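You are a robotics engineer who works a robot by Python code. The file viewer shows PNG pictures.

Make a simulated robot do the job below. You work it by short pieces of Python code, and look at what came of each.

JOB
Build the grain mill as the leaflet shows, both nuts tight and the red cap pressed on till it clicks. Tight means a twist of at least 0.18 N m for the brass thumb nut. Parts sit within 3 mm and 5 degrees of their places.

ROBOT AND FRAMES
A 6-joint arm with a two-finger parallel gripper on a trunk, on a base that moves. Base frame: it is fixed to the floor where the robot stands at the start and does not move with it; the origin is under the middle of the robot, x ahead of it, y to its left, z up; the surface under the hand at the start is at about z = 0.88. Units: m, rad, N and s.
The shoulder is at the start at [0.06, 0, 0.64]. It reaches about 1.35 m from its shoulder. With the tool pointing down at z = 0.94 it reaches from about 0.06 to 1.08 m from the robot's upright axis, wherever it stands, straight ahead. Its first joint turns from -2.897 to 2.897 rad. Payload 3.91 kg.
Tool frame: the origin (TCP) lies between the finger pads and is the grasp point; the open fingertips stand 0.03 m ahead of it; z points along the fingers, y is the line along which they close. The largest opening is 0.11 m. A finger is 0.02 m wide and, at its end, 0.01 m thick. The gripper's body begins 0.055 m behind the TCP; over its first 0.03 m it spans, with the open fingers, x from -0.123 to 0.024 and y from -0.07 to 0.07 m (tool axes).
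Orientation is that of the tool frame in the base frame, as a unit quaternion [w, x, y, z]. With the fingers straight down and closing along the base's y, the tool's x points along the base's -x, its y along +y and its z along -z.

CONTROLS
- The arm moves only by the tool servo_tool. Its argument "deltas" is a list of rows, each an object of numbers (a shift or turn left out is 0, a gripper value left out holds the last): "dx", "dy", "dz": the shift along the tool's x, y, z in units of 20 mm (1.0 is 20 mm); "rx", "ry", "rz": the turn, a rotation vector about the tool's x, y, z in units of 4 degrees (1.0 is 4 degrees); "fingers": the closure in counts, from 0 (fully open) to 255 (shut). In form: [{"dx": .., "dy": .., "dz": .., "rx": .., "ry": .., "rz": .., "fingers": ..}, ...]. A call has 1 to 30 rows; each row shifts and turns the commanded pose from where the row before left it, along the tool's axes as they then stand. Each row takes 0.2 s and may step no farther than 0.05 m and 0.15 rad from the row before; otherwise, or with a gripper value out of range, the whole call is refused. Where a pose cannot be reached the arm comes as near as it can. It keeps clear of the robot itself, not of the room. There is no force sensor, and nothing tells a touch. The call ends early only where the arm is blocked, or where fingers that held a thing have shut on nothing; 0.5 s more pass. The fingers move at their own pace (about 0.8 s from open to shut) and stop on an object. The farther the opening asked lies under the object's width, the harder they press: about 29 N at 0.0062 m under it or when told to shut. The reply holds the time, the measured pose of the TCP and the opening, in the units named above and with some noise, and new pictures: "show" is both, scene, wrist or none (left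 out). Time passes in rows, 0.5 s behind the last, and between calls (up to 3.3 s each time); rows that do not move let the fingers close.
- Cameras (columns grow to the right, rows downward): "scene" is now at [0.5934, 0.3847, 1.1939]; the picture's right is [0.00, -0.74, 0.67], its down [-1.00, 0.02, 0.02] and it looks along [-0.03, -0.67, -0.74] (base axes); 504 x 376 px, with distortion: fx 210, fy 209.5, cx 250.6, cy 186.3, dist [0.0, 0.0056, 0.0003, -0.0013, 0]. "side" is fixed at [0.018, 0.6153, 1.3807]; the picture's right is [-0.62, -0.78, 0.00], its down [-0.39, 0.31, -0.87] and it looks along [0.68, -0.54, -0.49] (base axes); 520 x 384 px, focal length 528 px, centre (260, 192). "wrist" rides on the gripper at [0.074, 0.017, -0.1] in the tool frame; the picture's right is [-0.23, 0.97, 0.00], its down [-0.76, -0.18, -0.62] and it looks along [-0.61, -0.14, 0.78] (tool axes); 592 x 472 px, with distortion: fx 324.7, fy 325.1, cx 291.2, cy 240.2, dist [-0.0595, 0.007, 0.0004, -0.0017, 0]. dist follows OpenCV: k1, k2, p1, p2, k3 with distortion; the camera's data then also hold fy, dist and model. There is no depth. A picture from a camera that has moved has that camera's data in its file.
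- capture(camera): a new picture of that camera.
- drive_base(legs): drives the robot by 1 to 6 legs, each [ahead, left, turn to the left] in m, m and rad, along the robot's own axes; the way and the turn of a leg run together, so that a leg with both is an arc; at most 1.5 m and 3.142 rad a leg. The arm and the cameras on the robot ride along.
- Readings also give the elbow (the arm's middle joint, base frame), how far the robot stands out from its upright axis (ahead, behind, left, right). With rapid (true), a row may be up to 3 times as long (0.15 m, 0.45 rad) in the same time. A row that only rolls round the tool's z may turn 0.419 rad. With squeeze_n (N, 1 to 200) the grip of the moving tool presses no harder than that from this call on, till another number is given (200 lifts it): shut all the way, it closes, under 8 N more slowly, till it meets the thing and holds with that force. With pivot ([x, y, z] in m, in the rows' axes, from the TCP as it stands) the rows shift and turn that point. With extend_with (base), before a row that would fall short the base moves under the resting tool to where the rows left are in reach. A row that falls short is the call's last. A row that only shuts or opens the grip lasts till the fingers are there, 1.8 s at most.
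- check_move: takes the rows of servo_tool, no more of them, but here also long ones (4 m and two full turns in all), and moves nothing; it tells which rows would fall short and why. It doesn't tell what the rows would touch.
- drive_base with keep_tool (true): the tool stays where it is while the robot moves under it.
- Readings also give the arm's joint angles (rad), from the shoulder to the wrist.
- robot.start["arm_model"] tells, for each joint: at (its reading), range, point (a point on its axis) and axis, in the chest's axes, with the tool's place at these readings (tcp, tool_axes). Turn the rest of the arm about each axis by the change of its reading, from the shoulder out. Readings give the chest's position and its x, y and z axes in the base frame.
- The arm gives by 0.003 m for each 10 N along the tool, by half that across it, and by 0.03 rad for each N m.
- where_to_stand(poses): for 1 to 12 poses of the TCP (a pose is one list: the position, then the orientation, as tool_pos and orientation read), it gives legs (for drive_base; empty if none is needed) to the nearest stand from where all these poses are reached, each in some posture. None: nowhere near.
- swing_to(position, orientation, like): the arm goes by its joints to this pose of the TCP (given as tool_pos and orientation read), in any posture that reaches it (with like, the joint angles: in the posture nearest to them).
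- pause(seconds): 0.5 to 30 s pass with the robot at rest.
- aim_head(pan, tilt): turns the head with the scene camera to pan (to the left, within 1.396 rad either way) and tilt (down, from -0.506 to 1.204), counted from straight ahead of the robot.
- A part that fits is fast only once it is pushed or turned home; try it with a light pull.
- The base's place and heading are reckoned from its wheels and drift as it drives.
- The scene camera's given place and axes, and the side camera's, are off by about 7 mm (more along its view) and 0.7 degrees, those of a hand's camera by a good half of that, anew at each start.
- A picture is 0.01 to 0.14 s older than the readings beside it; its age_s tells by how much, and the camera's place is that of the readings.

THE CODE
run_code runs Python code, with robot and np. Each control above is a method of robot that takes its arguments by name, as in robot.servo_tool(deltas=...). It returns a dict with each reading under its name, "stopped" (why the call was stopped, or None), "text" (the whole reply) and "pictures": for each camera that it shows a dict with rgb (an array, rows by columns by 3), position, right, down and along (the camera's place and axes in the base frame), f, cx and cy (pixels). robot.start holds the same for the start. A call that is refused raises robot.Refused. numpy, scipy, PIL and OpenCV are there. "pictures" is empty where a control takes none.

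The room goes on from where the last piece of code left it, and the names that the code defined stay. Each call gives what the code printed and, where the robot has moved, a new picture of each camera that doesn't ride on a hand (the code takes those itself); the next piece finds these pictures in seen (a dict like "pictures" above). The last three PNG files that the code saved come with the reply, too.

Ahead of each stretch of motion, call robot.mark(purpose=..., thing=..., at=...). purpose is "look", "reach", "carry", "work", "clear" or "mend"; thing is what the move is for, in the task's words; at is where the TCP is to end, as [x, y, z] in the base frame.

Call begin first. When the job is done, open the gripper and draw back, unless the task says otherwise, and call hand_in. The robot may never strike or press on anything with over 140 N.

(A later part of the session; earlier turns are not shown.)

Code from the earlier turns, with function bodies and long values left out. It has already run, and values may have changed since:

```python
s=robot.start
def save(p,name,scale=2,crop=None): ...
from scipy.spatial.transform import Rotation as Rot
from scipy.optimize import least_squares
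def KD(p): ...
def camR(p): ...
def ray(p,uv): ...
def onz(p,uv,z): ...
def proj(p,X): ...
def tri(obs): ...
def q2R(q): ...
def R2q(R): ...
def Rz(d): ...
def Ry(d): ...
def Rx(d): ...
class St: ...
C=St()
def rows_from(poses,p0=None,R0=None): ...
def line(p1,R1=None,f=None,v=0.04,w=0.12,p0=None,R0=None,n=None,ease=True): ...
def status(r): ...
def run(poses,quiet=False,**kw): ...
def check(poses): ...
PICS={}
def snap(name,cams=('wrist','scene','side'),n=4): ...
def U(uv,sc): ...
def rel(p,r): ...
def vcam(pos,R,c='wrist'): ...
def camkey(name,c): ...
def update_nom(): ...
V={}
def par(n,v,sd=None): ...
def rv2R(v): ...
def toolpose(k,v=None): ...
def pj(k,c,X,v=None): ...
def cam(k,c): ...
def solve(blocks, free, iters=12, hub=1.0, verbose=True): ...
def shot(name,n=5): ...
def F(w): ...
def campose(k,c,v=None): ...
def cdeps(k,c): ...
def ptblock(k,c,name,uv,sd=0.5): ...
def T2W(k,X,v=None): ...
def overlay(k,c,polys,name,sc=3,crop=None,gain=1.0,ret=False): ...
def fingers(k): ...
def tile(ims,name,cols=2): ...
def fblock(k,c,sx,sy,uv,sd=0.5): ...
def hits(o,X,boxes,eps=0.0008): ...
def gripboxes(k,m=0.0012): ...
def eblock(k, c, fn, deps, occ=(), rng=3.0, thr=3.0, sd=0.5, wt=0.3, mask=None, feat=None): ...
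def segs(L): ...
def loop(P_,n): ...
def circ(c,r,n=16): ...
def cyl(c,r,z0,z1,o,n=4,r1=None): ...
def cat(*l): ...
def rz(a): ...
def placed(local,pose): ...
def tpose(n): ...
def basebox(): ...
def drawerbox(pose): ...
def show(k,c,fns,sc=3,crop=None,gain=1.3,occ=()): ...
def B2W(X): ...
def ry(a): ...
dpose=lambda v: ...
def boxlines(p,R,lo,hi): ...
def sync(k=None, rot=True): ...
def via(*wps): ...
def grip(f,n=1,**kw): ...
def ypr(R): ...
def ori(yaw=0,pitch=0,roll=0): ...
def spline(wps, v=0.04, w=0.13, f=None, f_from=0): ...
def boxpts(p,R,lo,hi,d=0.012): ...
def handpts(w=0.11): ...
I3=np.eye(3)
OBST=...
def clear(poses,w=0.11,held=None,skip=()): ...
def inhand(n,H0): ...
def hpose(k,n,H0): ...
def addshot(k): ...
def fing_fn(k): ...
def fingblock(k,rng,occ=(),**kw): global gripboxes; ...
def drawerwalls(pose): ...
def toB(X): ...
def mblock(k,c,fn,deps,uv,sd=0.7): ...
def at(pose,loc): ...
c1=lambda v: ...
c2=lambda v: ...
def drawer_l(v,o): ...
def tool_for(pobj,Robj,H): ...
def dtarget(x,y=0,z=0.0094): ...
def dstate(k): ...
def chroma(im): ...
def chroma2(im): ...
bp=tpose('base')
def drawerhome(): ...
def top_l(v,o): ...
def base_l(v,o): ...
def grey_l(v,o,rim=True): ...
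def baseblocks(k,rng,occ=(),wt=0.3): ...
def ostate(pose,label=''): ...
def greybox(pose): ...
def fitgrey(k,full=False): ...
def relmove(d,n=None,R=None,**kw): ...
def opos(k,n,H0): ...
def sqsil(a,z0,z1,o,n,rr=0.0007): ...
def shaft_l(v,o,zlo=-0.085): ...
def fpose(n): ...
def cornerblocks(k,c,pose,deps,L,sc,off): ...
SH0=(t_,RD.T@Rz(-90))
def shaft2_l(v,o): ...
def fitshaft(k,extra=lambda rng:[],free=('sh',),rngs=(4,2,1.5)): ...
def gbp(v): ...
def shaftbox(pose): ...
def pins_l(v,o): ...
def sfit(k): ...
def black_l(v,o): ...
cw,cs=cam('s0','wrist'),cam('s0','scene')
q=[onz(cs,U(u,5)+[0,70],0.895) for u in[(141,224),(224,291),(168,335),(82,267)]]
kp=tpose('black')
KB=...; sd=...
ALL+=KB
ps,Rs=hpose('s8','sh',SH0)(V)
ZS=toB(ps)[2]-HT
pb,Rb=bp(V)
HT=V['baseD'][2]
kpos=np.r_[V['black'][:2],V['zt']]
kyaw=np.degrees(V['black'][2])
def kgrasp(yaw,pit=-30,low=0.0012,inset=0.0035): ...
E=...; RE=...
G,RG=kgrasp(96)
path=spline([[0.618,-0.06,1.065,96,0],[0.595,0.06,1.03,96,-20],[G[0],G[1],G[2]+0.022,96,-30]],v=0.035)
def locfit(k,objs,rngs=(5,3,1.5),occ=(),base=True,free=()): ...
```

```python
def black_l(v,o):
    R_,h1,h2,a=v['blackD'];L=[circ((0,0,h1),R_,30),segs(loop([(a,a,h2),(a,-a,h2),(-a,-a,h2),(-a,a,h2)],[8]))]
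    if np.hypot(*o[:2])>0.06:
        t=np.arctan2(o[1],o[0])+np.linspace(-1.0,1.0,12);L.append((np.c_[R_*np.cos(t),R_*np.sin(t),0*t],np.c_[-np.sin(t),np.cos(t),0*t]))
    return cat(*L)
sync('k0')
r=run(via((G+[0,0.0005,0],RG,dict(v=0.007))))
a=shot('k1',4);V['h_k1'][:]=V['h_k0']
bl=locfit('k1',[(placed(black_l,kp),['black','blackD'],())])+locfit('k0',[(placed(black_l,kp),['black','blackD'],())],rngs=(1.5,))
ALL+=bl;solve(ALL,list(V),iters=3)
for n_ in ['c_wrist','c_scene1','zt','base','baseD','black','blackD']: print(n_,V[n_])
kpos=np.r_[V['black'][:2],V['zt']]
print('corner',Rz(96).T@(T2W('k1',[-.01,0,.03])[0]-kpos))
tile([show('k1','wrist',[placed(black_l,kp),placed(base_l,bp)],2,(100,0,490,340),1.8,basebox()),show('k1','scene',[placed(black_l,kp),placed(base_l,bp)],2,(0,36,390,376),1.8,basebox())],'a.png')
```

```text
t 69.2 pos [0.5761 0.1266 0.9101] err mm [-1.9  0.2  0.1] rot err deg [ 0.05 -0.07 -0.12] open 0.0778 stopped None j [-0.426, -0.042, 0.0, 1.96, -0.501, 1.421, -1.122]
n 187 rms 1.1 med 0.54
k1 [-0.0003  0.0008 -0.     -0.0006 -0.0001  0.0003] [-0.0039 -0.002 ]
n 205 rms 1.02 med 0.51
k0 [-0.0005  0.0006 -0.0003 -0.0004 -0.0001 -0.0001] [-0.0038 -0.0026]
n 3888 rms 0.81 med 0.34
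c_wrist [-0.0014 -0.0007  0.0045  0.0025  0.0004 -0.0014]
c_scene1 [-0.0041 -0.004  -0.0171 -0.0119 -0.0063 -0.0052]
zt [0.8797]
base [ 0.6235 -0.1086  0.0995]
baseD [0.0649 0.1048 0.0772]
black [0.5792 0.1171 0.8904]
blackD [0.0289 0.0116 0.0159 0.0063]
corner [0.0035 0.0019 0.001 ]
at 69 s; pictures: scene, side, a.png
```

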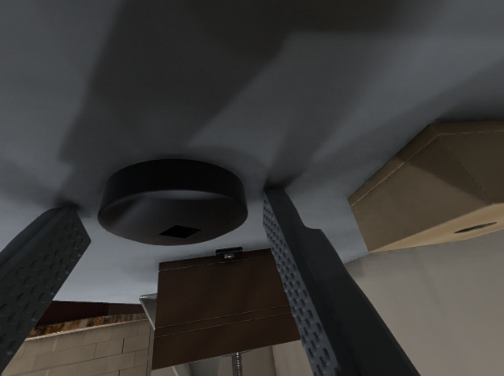

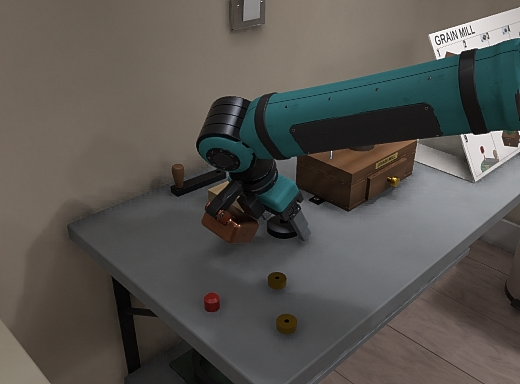

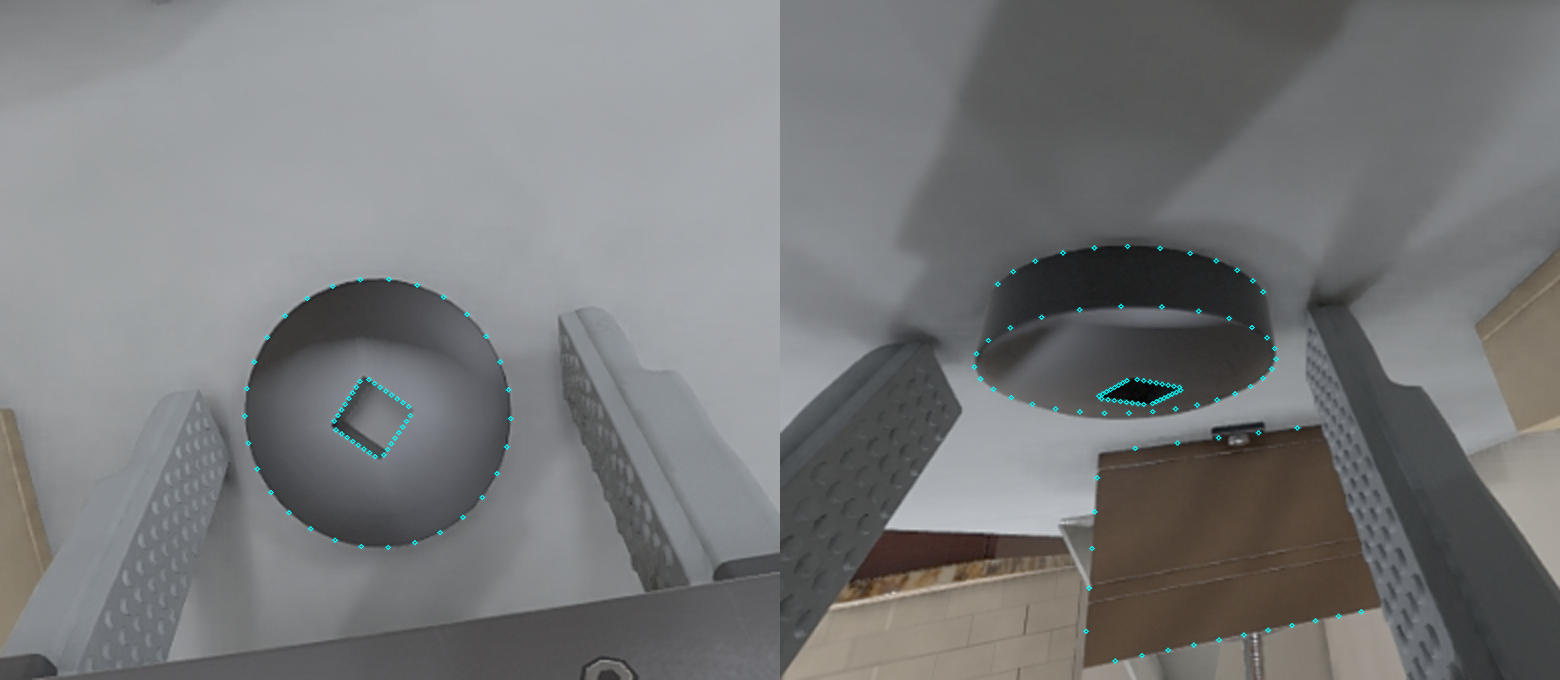

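```python
r=grip(255,2);a=shot('k2',3);V['h_k2'][:]=V['h_k1'];V['s_k2'][:]=V['s_k1']
p,R=toolpose('k1');pk,Rk=kp(V);t_=R.T@(pk-p);t_[1]=0;KH0=(t_,R.T@Rk);par('kh',np.zeros(6),[0.003]*3+[0.05]*3)
def black_l(v,o):
    R_,h1,h2,a=v['blackD'];L=[segs(loop([(a,a,h2),(a,-a,h2),(-a,-a,h2),(-a,a,h2)],[8]))]
    arc=lambda t,z:(np.c_[R_*np.cos(t),R_*np.sin(t),0*t+z],np.c_[-np.sin(t),np.cos(t),0*t]);a0=np.arctan2(o[1],o[0])
    if np.hypot(*o[:2])>0.06: L+=[arc(a0+np.linspace(-1.0,1.0,14),0),arc(a0+np.linspace(-2.1,2.1,24),h1)]
    else: L.append(circ((0,0,h1),R_,30))
    return cat(*L)
hp=hpose('k2','kh',KH0);locfit('k2',[(placed(black_l,hp),['kh'],())],free=['kh']);print(V['kh']);ostate(hp)
sync('k2');pb,Rb=bp(V);HT=V['baseD'][2];HK=inhand('kh',KH0)(V)
E,RE=tool_for(B2W([0,0,HT+ZS+0.0255+0.012]),Rb,HK);e3=ypr(RE);print(E,e3)
p0=C.p+C.dp
path=spline([[p0[0],p0[1],0.96,95,-30],[0.597,0.06,1.10,75,-30],[0.622,-0.06,1.145,e3[0]+4,-30],[*E,*e3]],v=0.03)
clear(path,0.058,boxpts(*HK,(-.025,-.025,0),(.025,.025,.012)))
if 0.054<r['opening']<0.06 and np.abs(V['kh'][3:]).max()<0.06:
    robot.mark(purpose='carry',thing='black stone',at=(E-[0,0,0.126]).tolist())
    r=run(path);a=shot('k3',5);V['h_k3'][:]=V['h_k2']
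    tile([overlay('k3','wrist',[],0,2,(100,0,490,340),1.5,1),overlay('k3','scene',[],0,2,(0,0,390,340),1.5,1)],'a.png')
```

```text
t 70.0 pos [0.5768 0.1255 0.9121] err mm [-1.2 -0.9  2.1] rot err deg [ 0.05 -0.07 -0.12] open 0.0577 stopped None j [-0.424, -0.042, 0.0, 1.96, -0.501, 1.419, -1.124]
n 171 rms 0.83 med 0.28
k2 [-0.      0.0001 -0.0002  0.0001  0.      0.    ] [-0.0035 -0.0008]
[-0.0006  0.0002 -0.0004 -0.007  -0.0066  0.0017]
 in base mm [-23.18 228.6  -77.16] rot xyz deg [ 0.42  0.3  45.06]
[ 0.6294 -0.1013  1.1279] [ 50.6982 -30.3987  -0.3979]
15 rows; {('fing', 'table'): (0.013, 0), ('head', 'table'): (0.0324, 0), ('held', 'table'): (0.0118, 0), ('held', 'shaft2'): (0.012, 14), ('fing', 'shaft2'): (0.0258, 13)}
t 73.5 pos [ 0.6292 -0.1011  1.1276] err mm [-1.3 -0.6  1.4] rot err deg [-0.21 -0.02  0.05] open 0.0577 stopped None j [0.03, 0.068, 0.0, 1.443, -0.454, 1.93, -1.016]
at 74 s; pictures: scene, side, a.png
```

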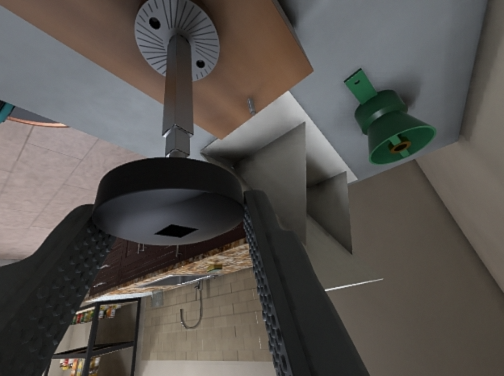

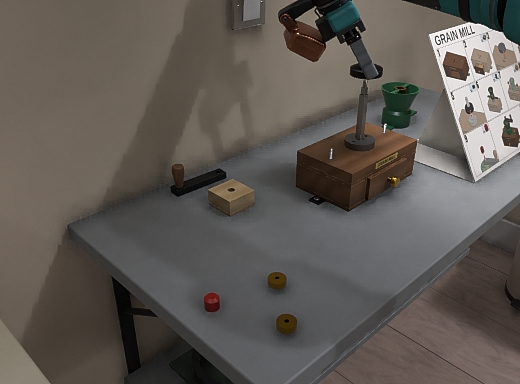

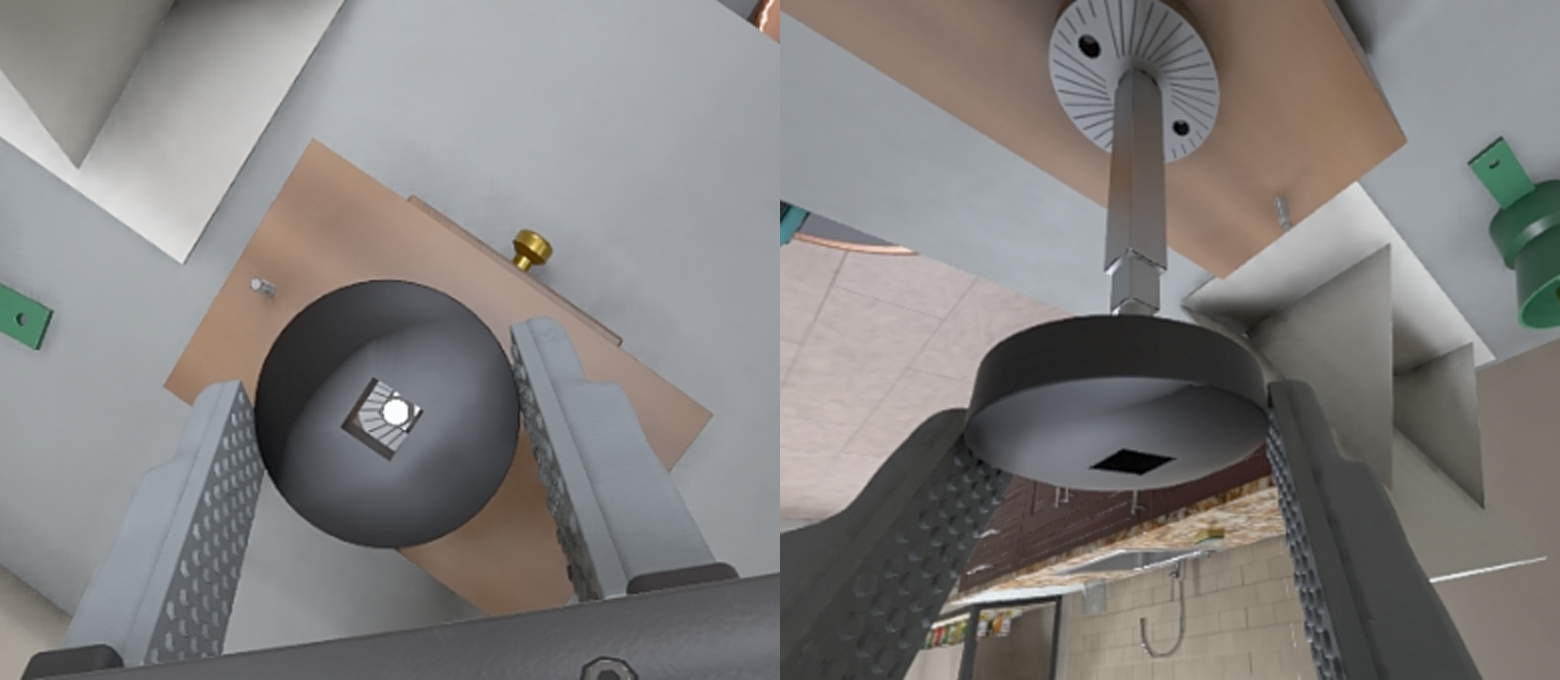

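```python
par('shB',[0,0,0,0,0,0],[.0005,.0005,.0005,.03,.03,.03])
def sbp(v):
    p,R=bp(v);d=v['shB'];Q=R@rv2R(np.r_[d[3:5],0])@rz(d[5]);return p+R@(d[:3]+[0,0,v['baseD'][2]])+Q@np.array([0,0,ZS]),Q
def shaft3_l(v,o):
    a,b,h1,r_,h2,rt=v['shaftD'];L=[circ((0,0,h2),rt,16)]
    if np.hypot(*o[:2])>0.03:
        L+=[sqsil(a,-.08,-0.001,o,18),sqsil(b,0.005,h1,o,4),cyl(np.zeros(2),r_,h1+0.004,h2-0.003,o,3)]
        if min(abs(o[0]),abs(o[1]))>0.03:
            q=np.sign(o[:2])*(a-.0002);L.append(segs([(np.r_[q,-.07],np.r_[q,-.001],16)]))
    return cat(*L)
def kfit(k,free=('kh','shB'),sc=5):
    hp=hpose(k,'kh',KH0)
    def kmask(X,uv,o):
        p,R=hp(V);Y=(X-p)@R;oo=R.T@(o-p);vis=np.ones(len(X),bool)
        for z in(0,.004,.008,.0116,.016):
            t=(z-oo[2])/(Y[:,2]-oo[2]);q=oo[:2]+t[:,None]*(Y[:,:2]-oo[:2])
            vis&=~((t>0)&(t<1)&(np.linalg.norm(q,axis=1)<(.030 if z<.015 else .012))&(np.abs(q).max(1)>.0056))
        return vis
    for rng in(5,3,1.5,1.5):
        bl=[eblock(k,c,placed(black_l,hp),['kh','s_'+k],(),rng) for c in('wrist','scene')]+baseblocks(k,rng,greybox(hp))+[fingblock(k,rng,greybox(hp),wt=.15)]
        bl+=[eblock(k,c,placed(shaft3_l,sbp),['shB'],(),rng,mask=kmask) for c in('wrist','scene','side')]+[eblock(k,'scene',placed(grey_l,gbp),[],shaftbox(sbp),rng,mask=kmask)]
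        sd=solve(bl,list(free)+['s_'+k,'h_'+k,'o_'+k],hub=rng/1.5,verbose=False)
    print('kh',V['kh'],'shB',V['shB'],'s',V['s_'+k]);ostate(hp,'stone')
    p,R=hp(V);ps,Rs=sbp(V);e=Rs.T@(p-ps);print('stone in shaft frame mm',np.round(e*1000,2),np.round(Rot.from_matrix(Rs.T@R).as_euler('XYZ',degrees=True),2))
    fs=[placed(black_l,hp),placed(shaft3_l,sbp)]
    tile([overlay(k,'wrist',[],0,9,(262,178,326,242),1.5,1),show(k,'scene',fs,3,(90,70,260,262),1.5),show(k,'side',fs,6,(330,60,400,156),1.5)],'a.png',3)
    return e
e=kfit('k3')
```

```text
kh [-0.0007  0.0001 -0.0002 -0.014  -0.0096 -0.003 ] shB [-0.0001  0.0002  0.0001  0.0011  0.003  -0.0204] s [ 0.0005 -0.0001 -0.0001 -0.0001 -0.0006  0.0003]
stone in base mm [  0.56   0.04 139.14] rot xyz deg [0.2  0.36 0.27]
stone in shaft frame mm [ 0.21  0.01 37.49] [0.13 0.19 1.44]
at 74 s; pictures: a.png
```

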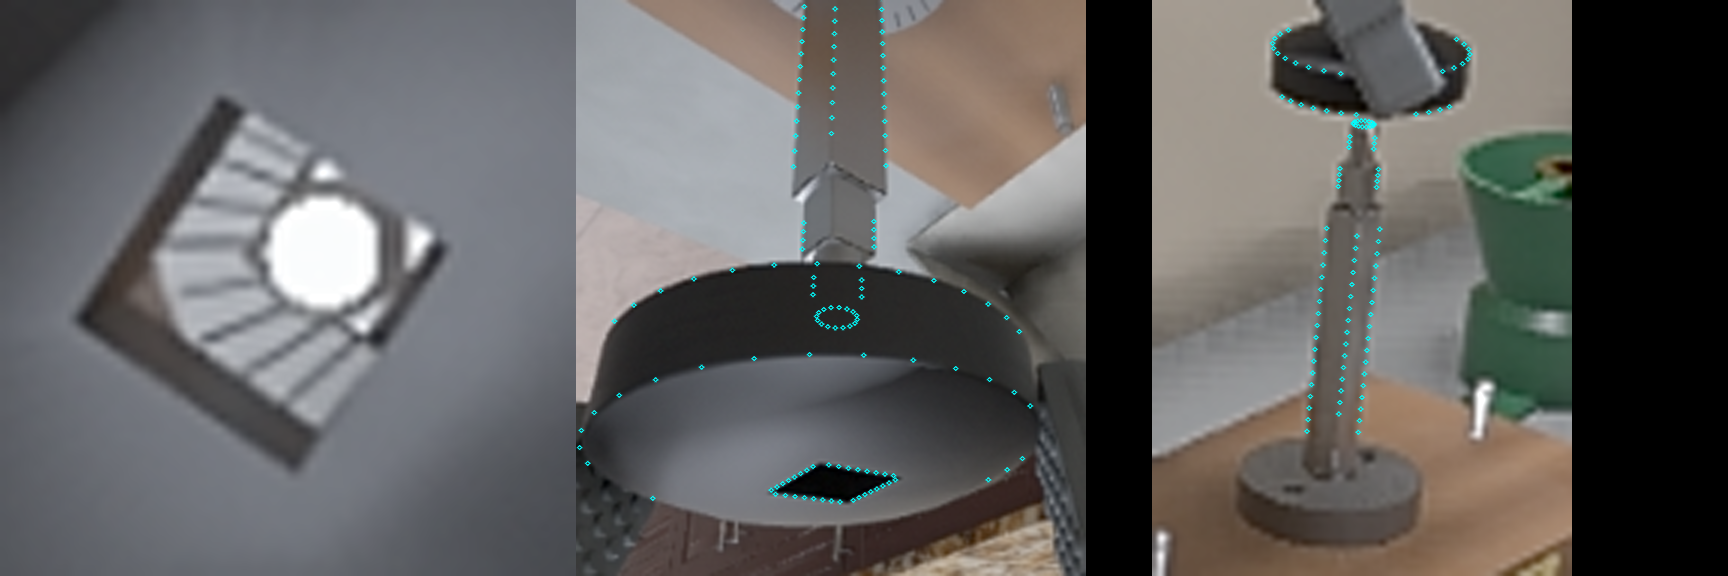

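```python
def objmove(k,pose,d,dyaw=0,n=None,v=0.006,dR=None,**kw):
    # shift the held part by d (base's axes) and turn it about its own origin
    po=pose(V)[0];pt=toolpose(k)[0];Q=Rz(dyaw) if dR is None else dR
    return run(line(C.p+bp(V)[1]@np.array(d)+(Q@(pt-po)-(pt-po)),Q@C.R,n=n,v=v),**kw)
r=objmove('k3',hpose('k3','kh',KH0),[0,0,-0.016],-1.0,v=0.005)
a=shot('k4',4);V['h_k4'][:]=V['h_k3'];e=kfit('k4')
if np.abs(e[:2]).max()<0.0021 and e[2]<0.024:
    r=objmove('k4',hpose('k4','kh',KH0),[-e[0]*.7,-e[1]*.4,0.003-e[2]],v=0.005)
    a=shot('k5',4);V['h_k5'][:]=V['h_k4'];e=kfit('k5')
```

```text
t 74.9 pos [ 0.6289 -0.1012  1.1134] err mm [-1.7 -0.6  3.2] rot err deg [-0.21  0.    0.14] open 0.0577 stopped None j [0.033, 0.068, 0.0, 1.47, -0.447, 1.913, -0.991]
kh [-0.0007  0.     -0.0001 -0.0179 -0.0101  0.0018] shB [-0.      0.0003  0.      0.0011  0.0015  0.0055] s [ 0.0006  0.     -0.0003 -0.     -0.0007  0.0004]
stone in base mm [  0.37  -0.91 124.36] rot xyz deg [ 0.28  0.43 -1.05]
stone in shaft frame mm [ 0.17 -1.05 22.79] [ 0.22  0.34 -1.36]
t 76.5 pos [ 0.6289 -0.1026  1.0935] err mm [-1.5 -2.4  3.1] rot err deg [-0.21  0.    0.14] open 0.0577 stopped None j [0.033, 0.065, 0.0, 1.511, -0.44, 1.878, -0.974]
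kh [-0.0007  0.     -0.0001 -0.0125 -0.0002  0.005 ] shB [ 0.      0.0003  0.0006  0.0033 -0.0003  0.0047] s [ 0.0006  0.0002 -0.0003  0.     -0.0006  0.0005]
stone in base mm [  0.19  -0.97 103.67] rot xyz deg [-0.41  0.53 -1.03]
stone in shaft frame mm [ 0.17 -0.98  1.5 ] [-0.59  0.55 -1.3 ]
at 76 s; pictures: scene, side, a.png
```

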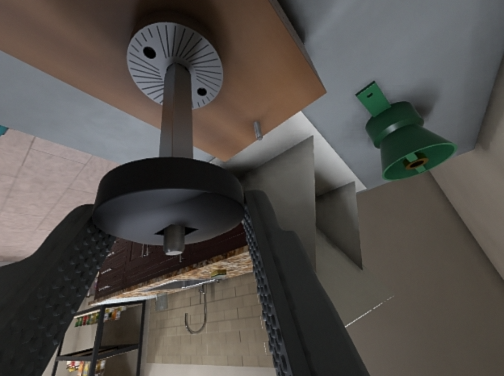

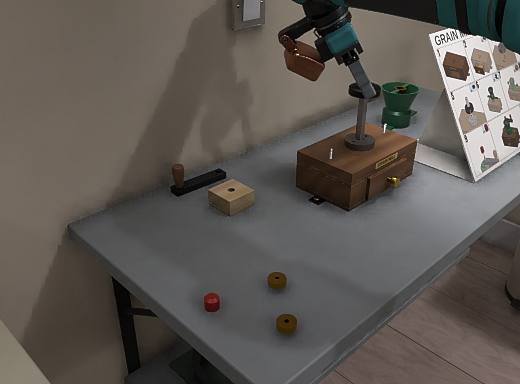

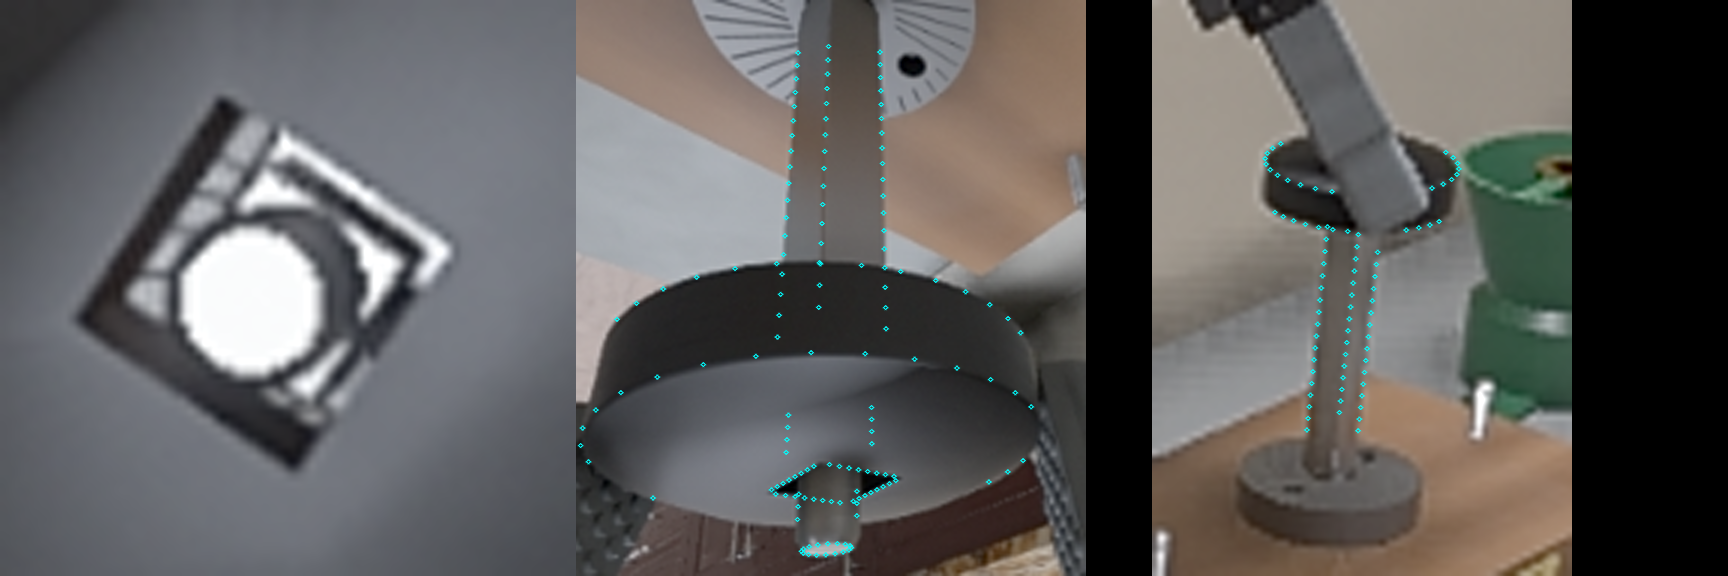

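```python
r=objmove('k5',hpose('k5','kh',KH0),[0,0.0007,-0.0032],0.9,n=4)
a=shot('k6',4);V['h_k6'][:]=V['h_k5'];e=kfit('k6')
```

```text
t 78.4 pos [ 0.63   -0.1004  1.0894] err mm [-0.2 -1.   2.2] rot err deg [-0.31  0.05 -0.06] open 0.0577 stopped None j [0.03, 0.063, 0.0, 1.52, -0.442, 1.871, -0.976]
kh [-0.0007  0.     -0.0002 -0.008  -0.0013 -0.0079] shB [ 0.0001  0.0003  0.0007  0.0005 -0.0005  0.0075] s [ 0.0002  0.0001 -0.0004  0.     -0.0004  0.0003]
stone in base mm [  0.38   0.99 100.32] rot xyz deg [-0.24  0.67  0.29]
stone in shaft frame mm [ 0.35  0.69 -1.91] [-0.27  0.7  -0.14]
at 78 s; pictures: scene, side, a.png
```

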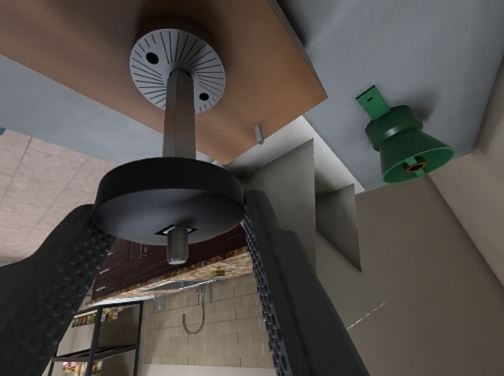

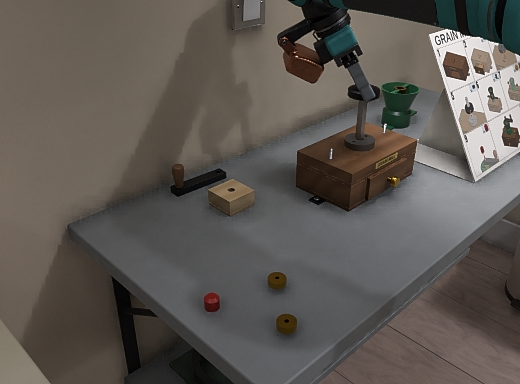

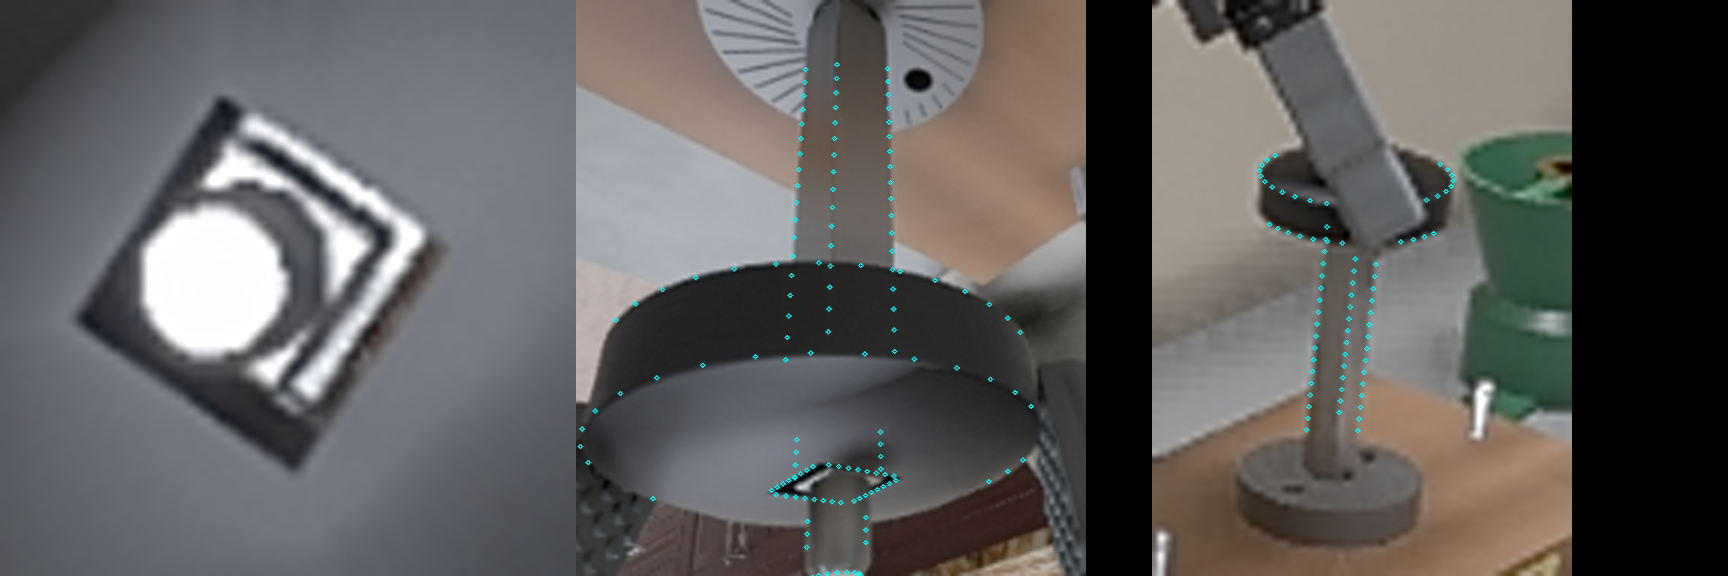

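```python
z0=C.last['tool_pos'][2]
r=relmove([-0.0002,-0.0002,-0.005],n=3)
if z0-r['tool_pos'][2]>0.0032:
    r=run(line(C.p+[0,0,-0.05],v=0.01))
    a=shot('k7',4);V['h_k7'][:]=V['h_k6'];e=kfit('k7')
    tile([overlay('k7','wrist',[],0,2,(100,0,490,340),1.5,1),overlay('k7','side',[],0,5,(260,40,416,176),1.5,1)],'b.png')
```

```text
t 79.5 pos [ 0.6295 -0.1     1.0857] err mm [-0.6 -0.3  3.5] rot err deg [-0.31  0.05 -0.06] open 0.0577 stopped None j [0.03, 0.061, 0.0, 1.529, -0.44, 1.862, -0.972]
t 81.1 pos [ 0.6306 -0.0994  1.0346] err mm [0.5 0.3 2.4] rot err deg [-0.28  0.19 -0.2 ] open 0.0577 stopped None j [0.028, 0.063, 0.0, 1.62, -0.429, 1.78, -0.93]
kh [-0.0004  0.0002 -0.0005 -0.0083 -0.0008 -0.0079] shB [ 0.0004  0.0002 -0.0002 -0.0224  0.0206 -0.0036] s [ 0.0009  0.0002 -0.0004 -0.0001 -0.0005  0.0002]
stone in base mm [ 1.97  1.99 45.15] rot xyz deg [-0.24  0.79  0.24]
stone in shaft frame mm [  0.65   0.79 -56.13] [ 1.04 -0.39  0.45]
at 81 s; pictures: scene, side, a.png, b.png
```

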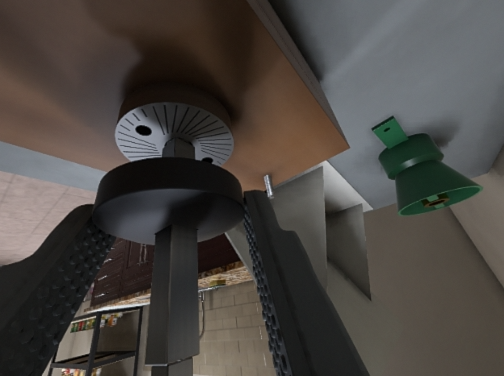

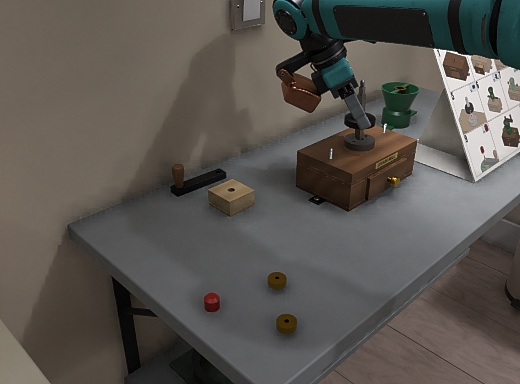

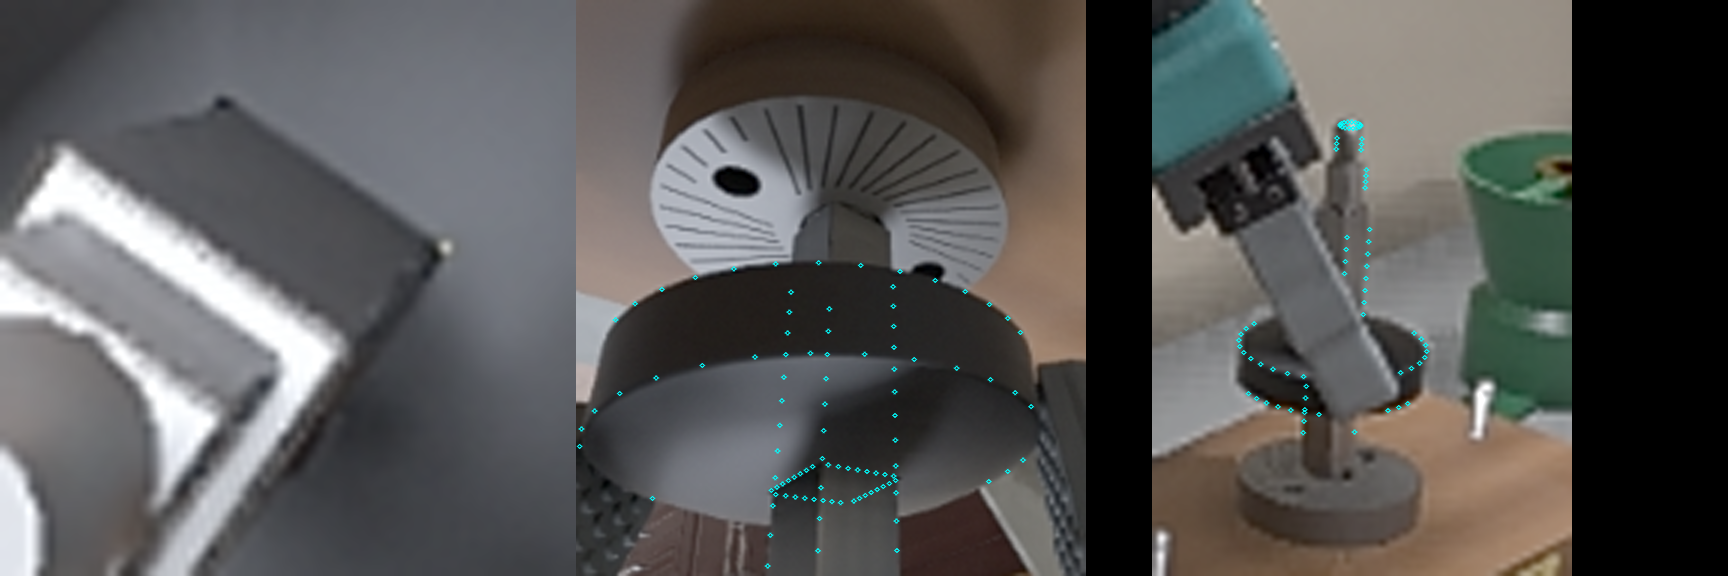

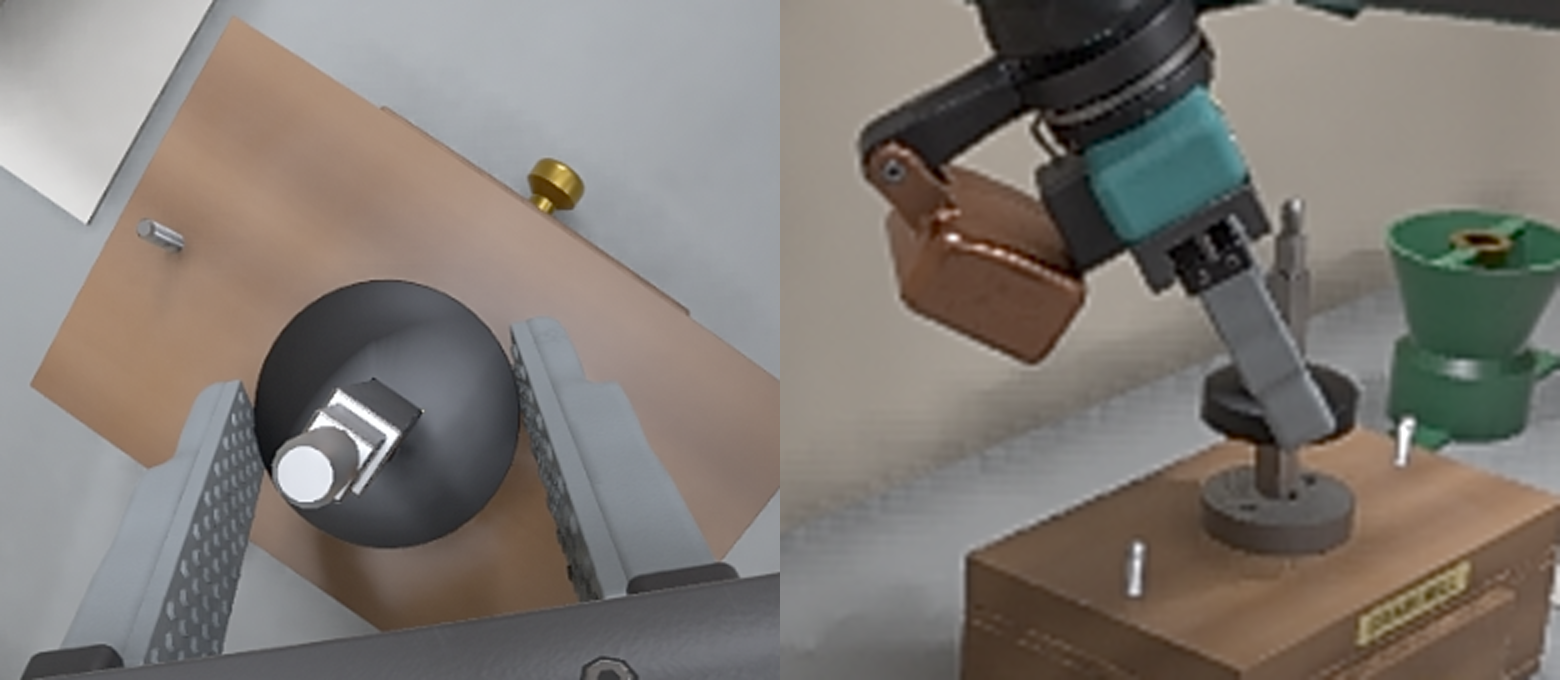

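```python
Rb=bp(V)[1]
p1=C.p+Rb@np.array([-0.0016,-0.0016,-0.016]);p2=C.p+Rb@np.array([-0.002,-0.002,-0.0328])
r=run(line(p1,n=2)+line(p2,p0=p1,n=3))
a=shot('k8',4);V['h_k8'][:]=V['h_k7'];V['shB'][3:]=0;e=kfit('k8',free=('kh',))
tile([overlay('k8','wrist',[],0,2,(100,0,490,340),1.5,1),overlay('k8','side',[],0,5,(260,40,416,176),1.5,1)],'a.png')
tile([overlay('w2','scene',[],0,5,(160,100,264,190),1.6,1),overlay('k5','scene',[],0,5,(352,78,456,188),1.6,1),overlay('start','side',[],0,8,(368,72,433,140),1.6,1),overlay('s7','scene',[],0,4.5,(235,245,350,367),1.6,1),overlay('g0','scene',[],0,5,(125,266,229,376),1.6,1),overlay('k8','scene',[],0,4.3,(380,115,501,243),1.6,1)],'b.png',3)
```

```text
t 82.5 pos [ 0.6278 -0.1013  1.0025] err mm [-0.5  0.6  3.1] rot err deg [-0.07 -0.27 -0.25] open 0.0577 stopped None j [0.033, 0.059, 0.0, 1.681, -0.424, 1.723, -0.911]
kh [-0.0005  0.0002 -0.0005 -0.0175 -0.0154  0.0036] shB [ 0.0004  0.0002 -0.0002  0.      0.      0.    ] s [ 0.0005 -0.0005 -0.0006  0.0006  0.0002 -0.0001]
stone in base mm [-1.28 -1.01 13.57] rot xyz deg [ 0.58 -0.   -0.62]
stone in shaft frame mm [ -1.67  -1.19 -87.76] [ 0.58 -0.   -0.62]
at 83 s; pictures: scene, side, a.png, b.png
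```

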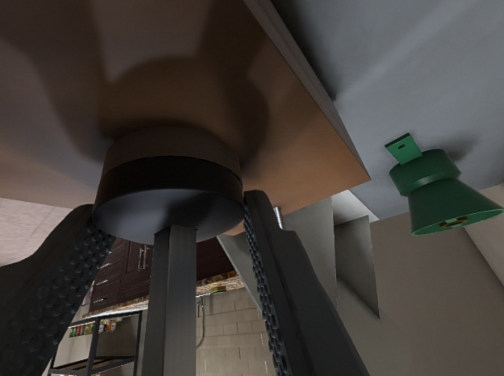

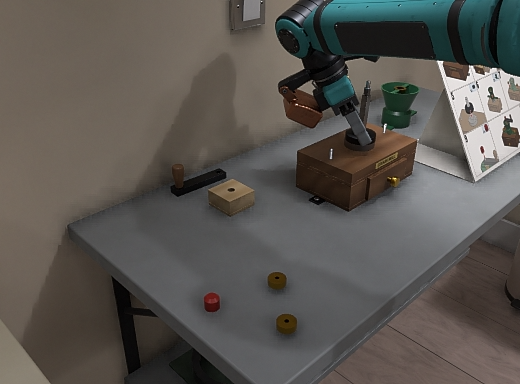

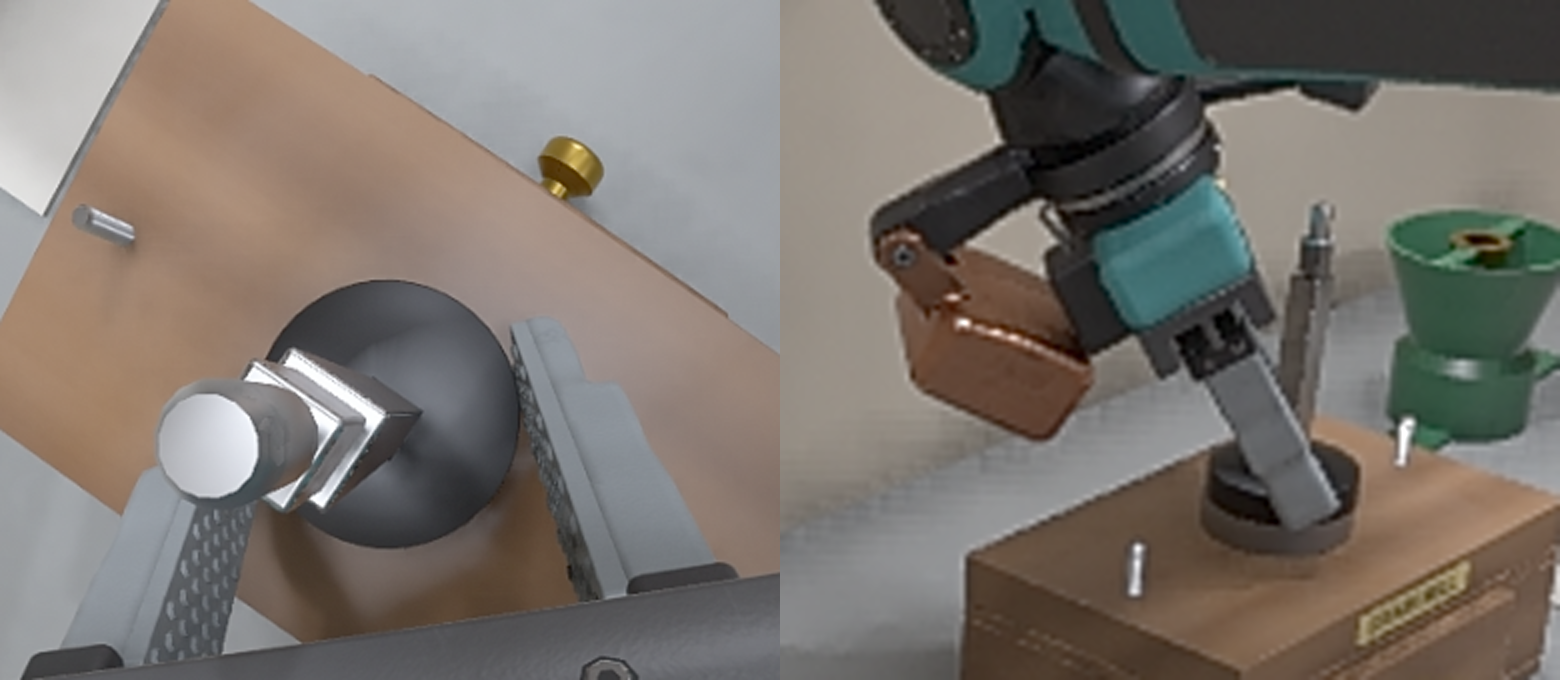

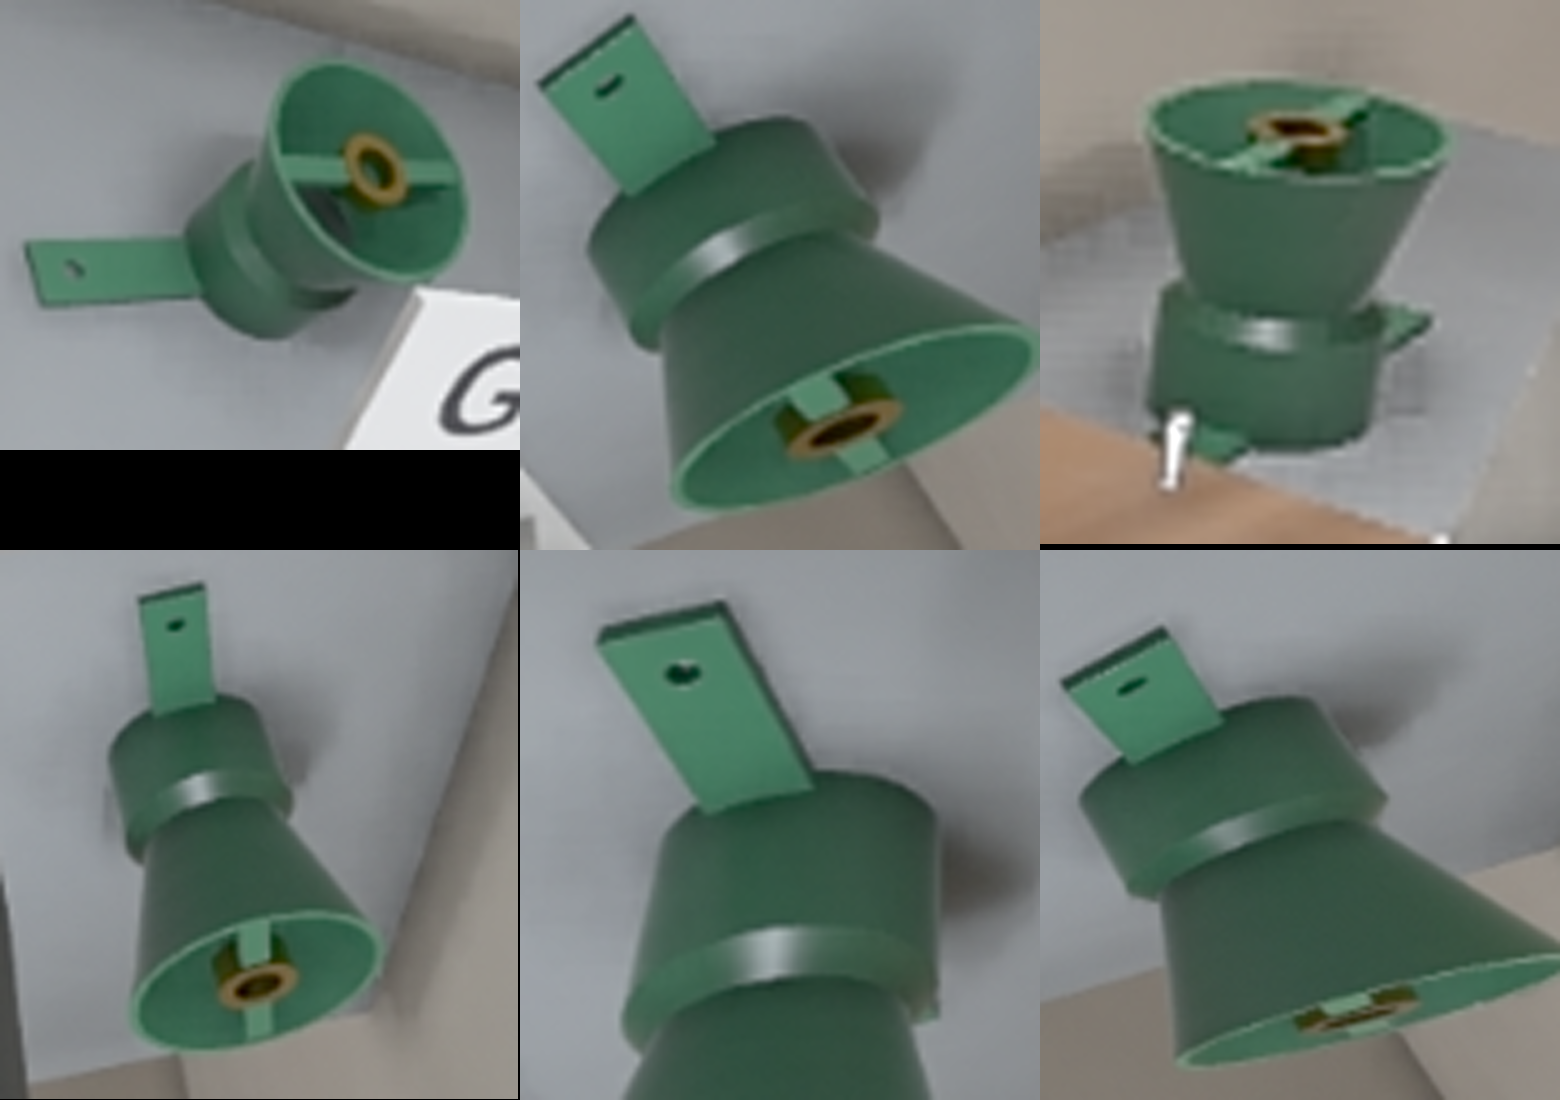

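```python
AM=s['arm_model'];AP=np.array(AM['point']);AA=np.array(AM['axis']);A0=np.array(AM['at'])
def fk(j,cp=np.array([0.0615,0,0.639]),cR=None):
    cR=np.array([[1,0,-.0025],[0,1,0],[.0025,0,1]]).T if cR is None else cR
    R=np.eye(3);t=np.zeros(3);pts=[]
    for i in range(7):
        pts.append(R@AP[i]+t)
        if i==2: continue
        Q=rv2R(AA[i]/np.linalg.norm(AA[i])*(j[i]-A0[i]));t=t+R@(AP[i]-Q@AP[i]);R=R@Q
    pts.append(R@np.array(AM['tcp'])+t)
    return np.array(pts)@cR.T+cp,cR@R@np.array(AM['tool_axes']).T
def ik(p,R,j0):
    def f(j):
        P_,Q=fk(j);return np.r_[P_[-1]-p,0.3*Rot.from_matrix(Q@R.T).as_rotvec(),j[2]]
    return least_squares(f,np.array(j0,float)).x
ims=[]
for k in('r2','k1'):
    P_,Q=fk(PICS[k]['read']['joint angles']);print(P_[-1]-toolpose(k)[0],P_[3:6]);o=campose(k,'side')[0];u=P_[4]-P_[5];u/=np.linalg.norm(u);nn=np.cross(u,P_[5]-o);nn/=np.linalg.norm(nn)
    L=[np.array([P_[5]+rr*nn,P_[5]+rr*nn+0.45*u]) for rr in(-.04,0,.04)]+[P_[5]+d*u for d in np.arange(0,.45,.1)]
    ims.append(overlay(k,'side',L,0,2.5,(0,0,520,220),1.3,1))
tile(ims,'a.png',1)
par('hop',[0.767,-0.409,np.radians(10)]);par('hopD',[0.046,0.090,0.0095,0.014,0.099,0.013,0.004,0.0035,0.036],0.004);par('hopD2',[0.090,0.029],0.004)
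def hop_l(v,o):
    R_,H,ri,ro,l,w,t,rh,rb=v['hopD'];hb,rn=v['hopD2']
    L=[circ((0,0,H),R_,30),circ((0,0,hb),ri,16),circ((0,0,hb),ro,16)]
    if np.hypot(*o[:2])>0.13: L+=[cyl(np.zeros(2),rb,.003,.028,o,4),cyl(np.zeros(2),rn,.038,H,o,6,R_)]
    for sg in(1,-1):
        if sg*o[1]>-0.02: L+=[segs([((w,sg*.05,t),(w,sg*l,t),6),((-w,sg*.05,t),(-w,sg*l,t),6),((w,sg*l,t),(-w,sg*l,t),5)]),circ((0,sg*.085,t),rh,10)]
    return cat(*L)
th=tri([(cam('w2','scene'),U((75,270),5)+[160,100]),(cam('k5','scene'),U((89,87),5)+[352,78]),(cam('g0','scene'),U((163,123),5)+[125,266])]);tc=tri([(cam('w2','scene'),U((376,169),5)+[160,100]),(cam('k5','scene'),U((325,428),5)+[352,78]),(cam('s7','scene'),U((259,435),4.5)+[235,245])]);print(th,tc)
d=th[0]-tc[0];V['hop'][:]=[*tc[0][:2],np.arctan2(-d[0],d[1])];op=tpose('hop')
for rng in(3,2,1.2):
    OB=[eblock(k,c,placed(hop_l,op),['hop','hopD','hopD2'],basebox(),rng) for k,c in[('w2','scene'),('k5','scene'),('s7','scene'),('g0','scene'),('k7','scene'),('k3','scene'),('k3','wrist'),('start','side')]]
    sd=solve(OB,['hop','hopD','hopD2'])
print(V['hop'],V['hopD'],V['hopD2'])
fs=[placed(hop_l,op)]
tile([show('w2','scene',fs,5,(160,100,264,190),1.6),show('k5','scene',fs,5,(352,78,456,188),1.6),show('s7','scene',fs,4.5,(235,245,350,367),1.6)],'b.png',3)
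```

```text
[-0.0044 -0.0026  0.0046] [[0.186  0.0614 1.2174]
 [0.3419 0.1397 1.2659]
 [0.6743 0.3069 1.271 ]]
[-0.0028 -0.002   0.0021] [[0.0793 0.0068 1.2339]
 [0.2435 0.0813 1.2179]
 [0.5621 0.2261 1.0916]]
(array([ 0.7473, -0.3281,  0.8833]), [array([-0.2,  0.4]), array([0.8, 0. ]), array([-0.1, -0. ])]) (array([ 0.7675, -0.4104,  0.9698]), [array([-0.1,  0. ]), array([1.1, 0.7]), array([-0.6, -1. ])])
n 721 rms 1.95 med 1.03
n 720 rms 1.6 med 0.99
n 697 rms 1.21 med 0.85
[ 0.7668 -0.4102  0.2375] [0.0439 0.0894 0.0083 0.0135 0.102  0.0131 0.0039 0.0033 0.0342] [0.0893 0.0279]
at 83 s; pictures: a.png, b.png
```

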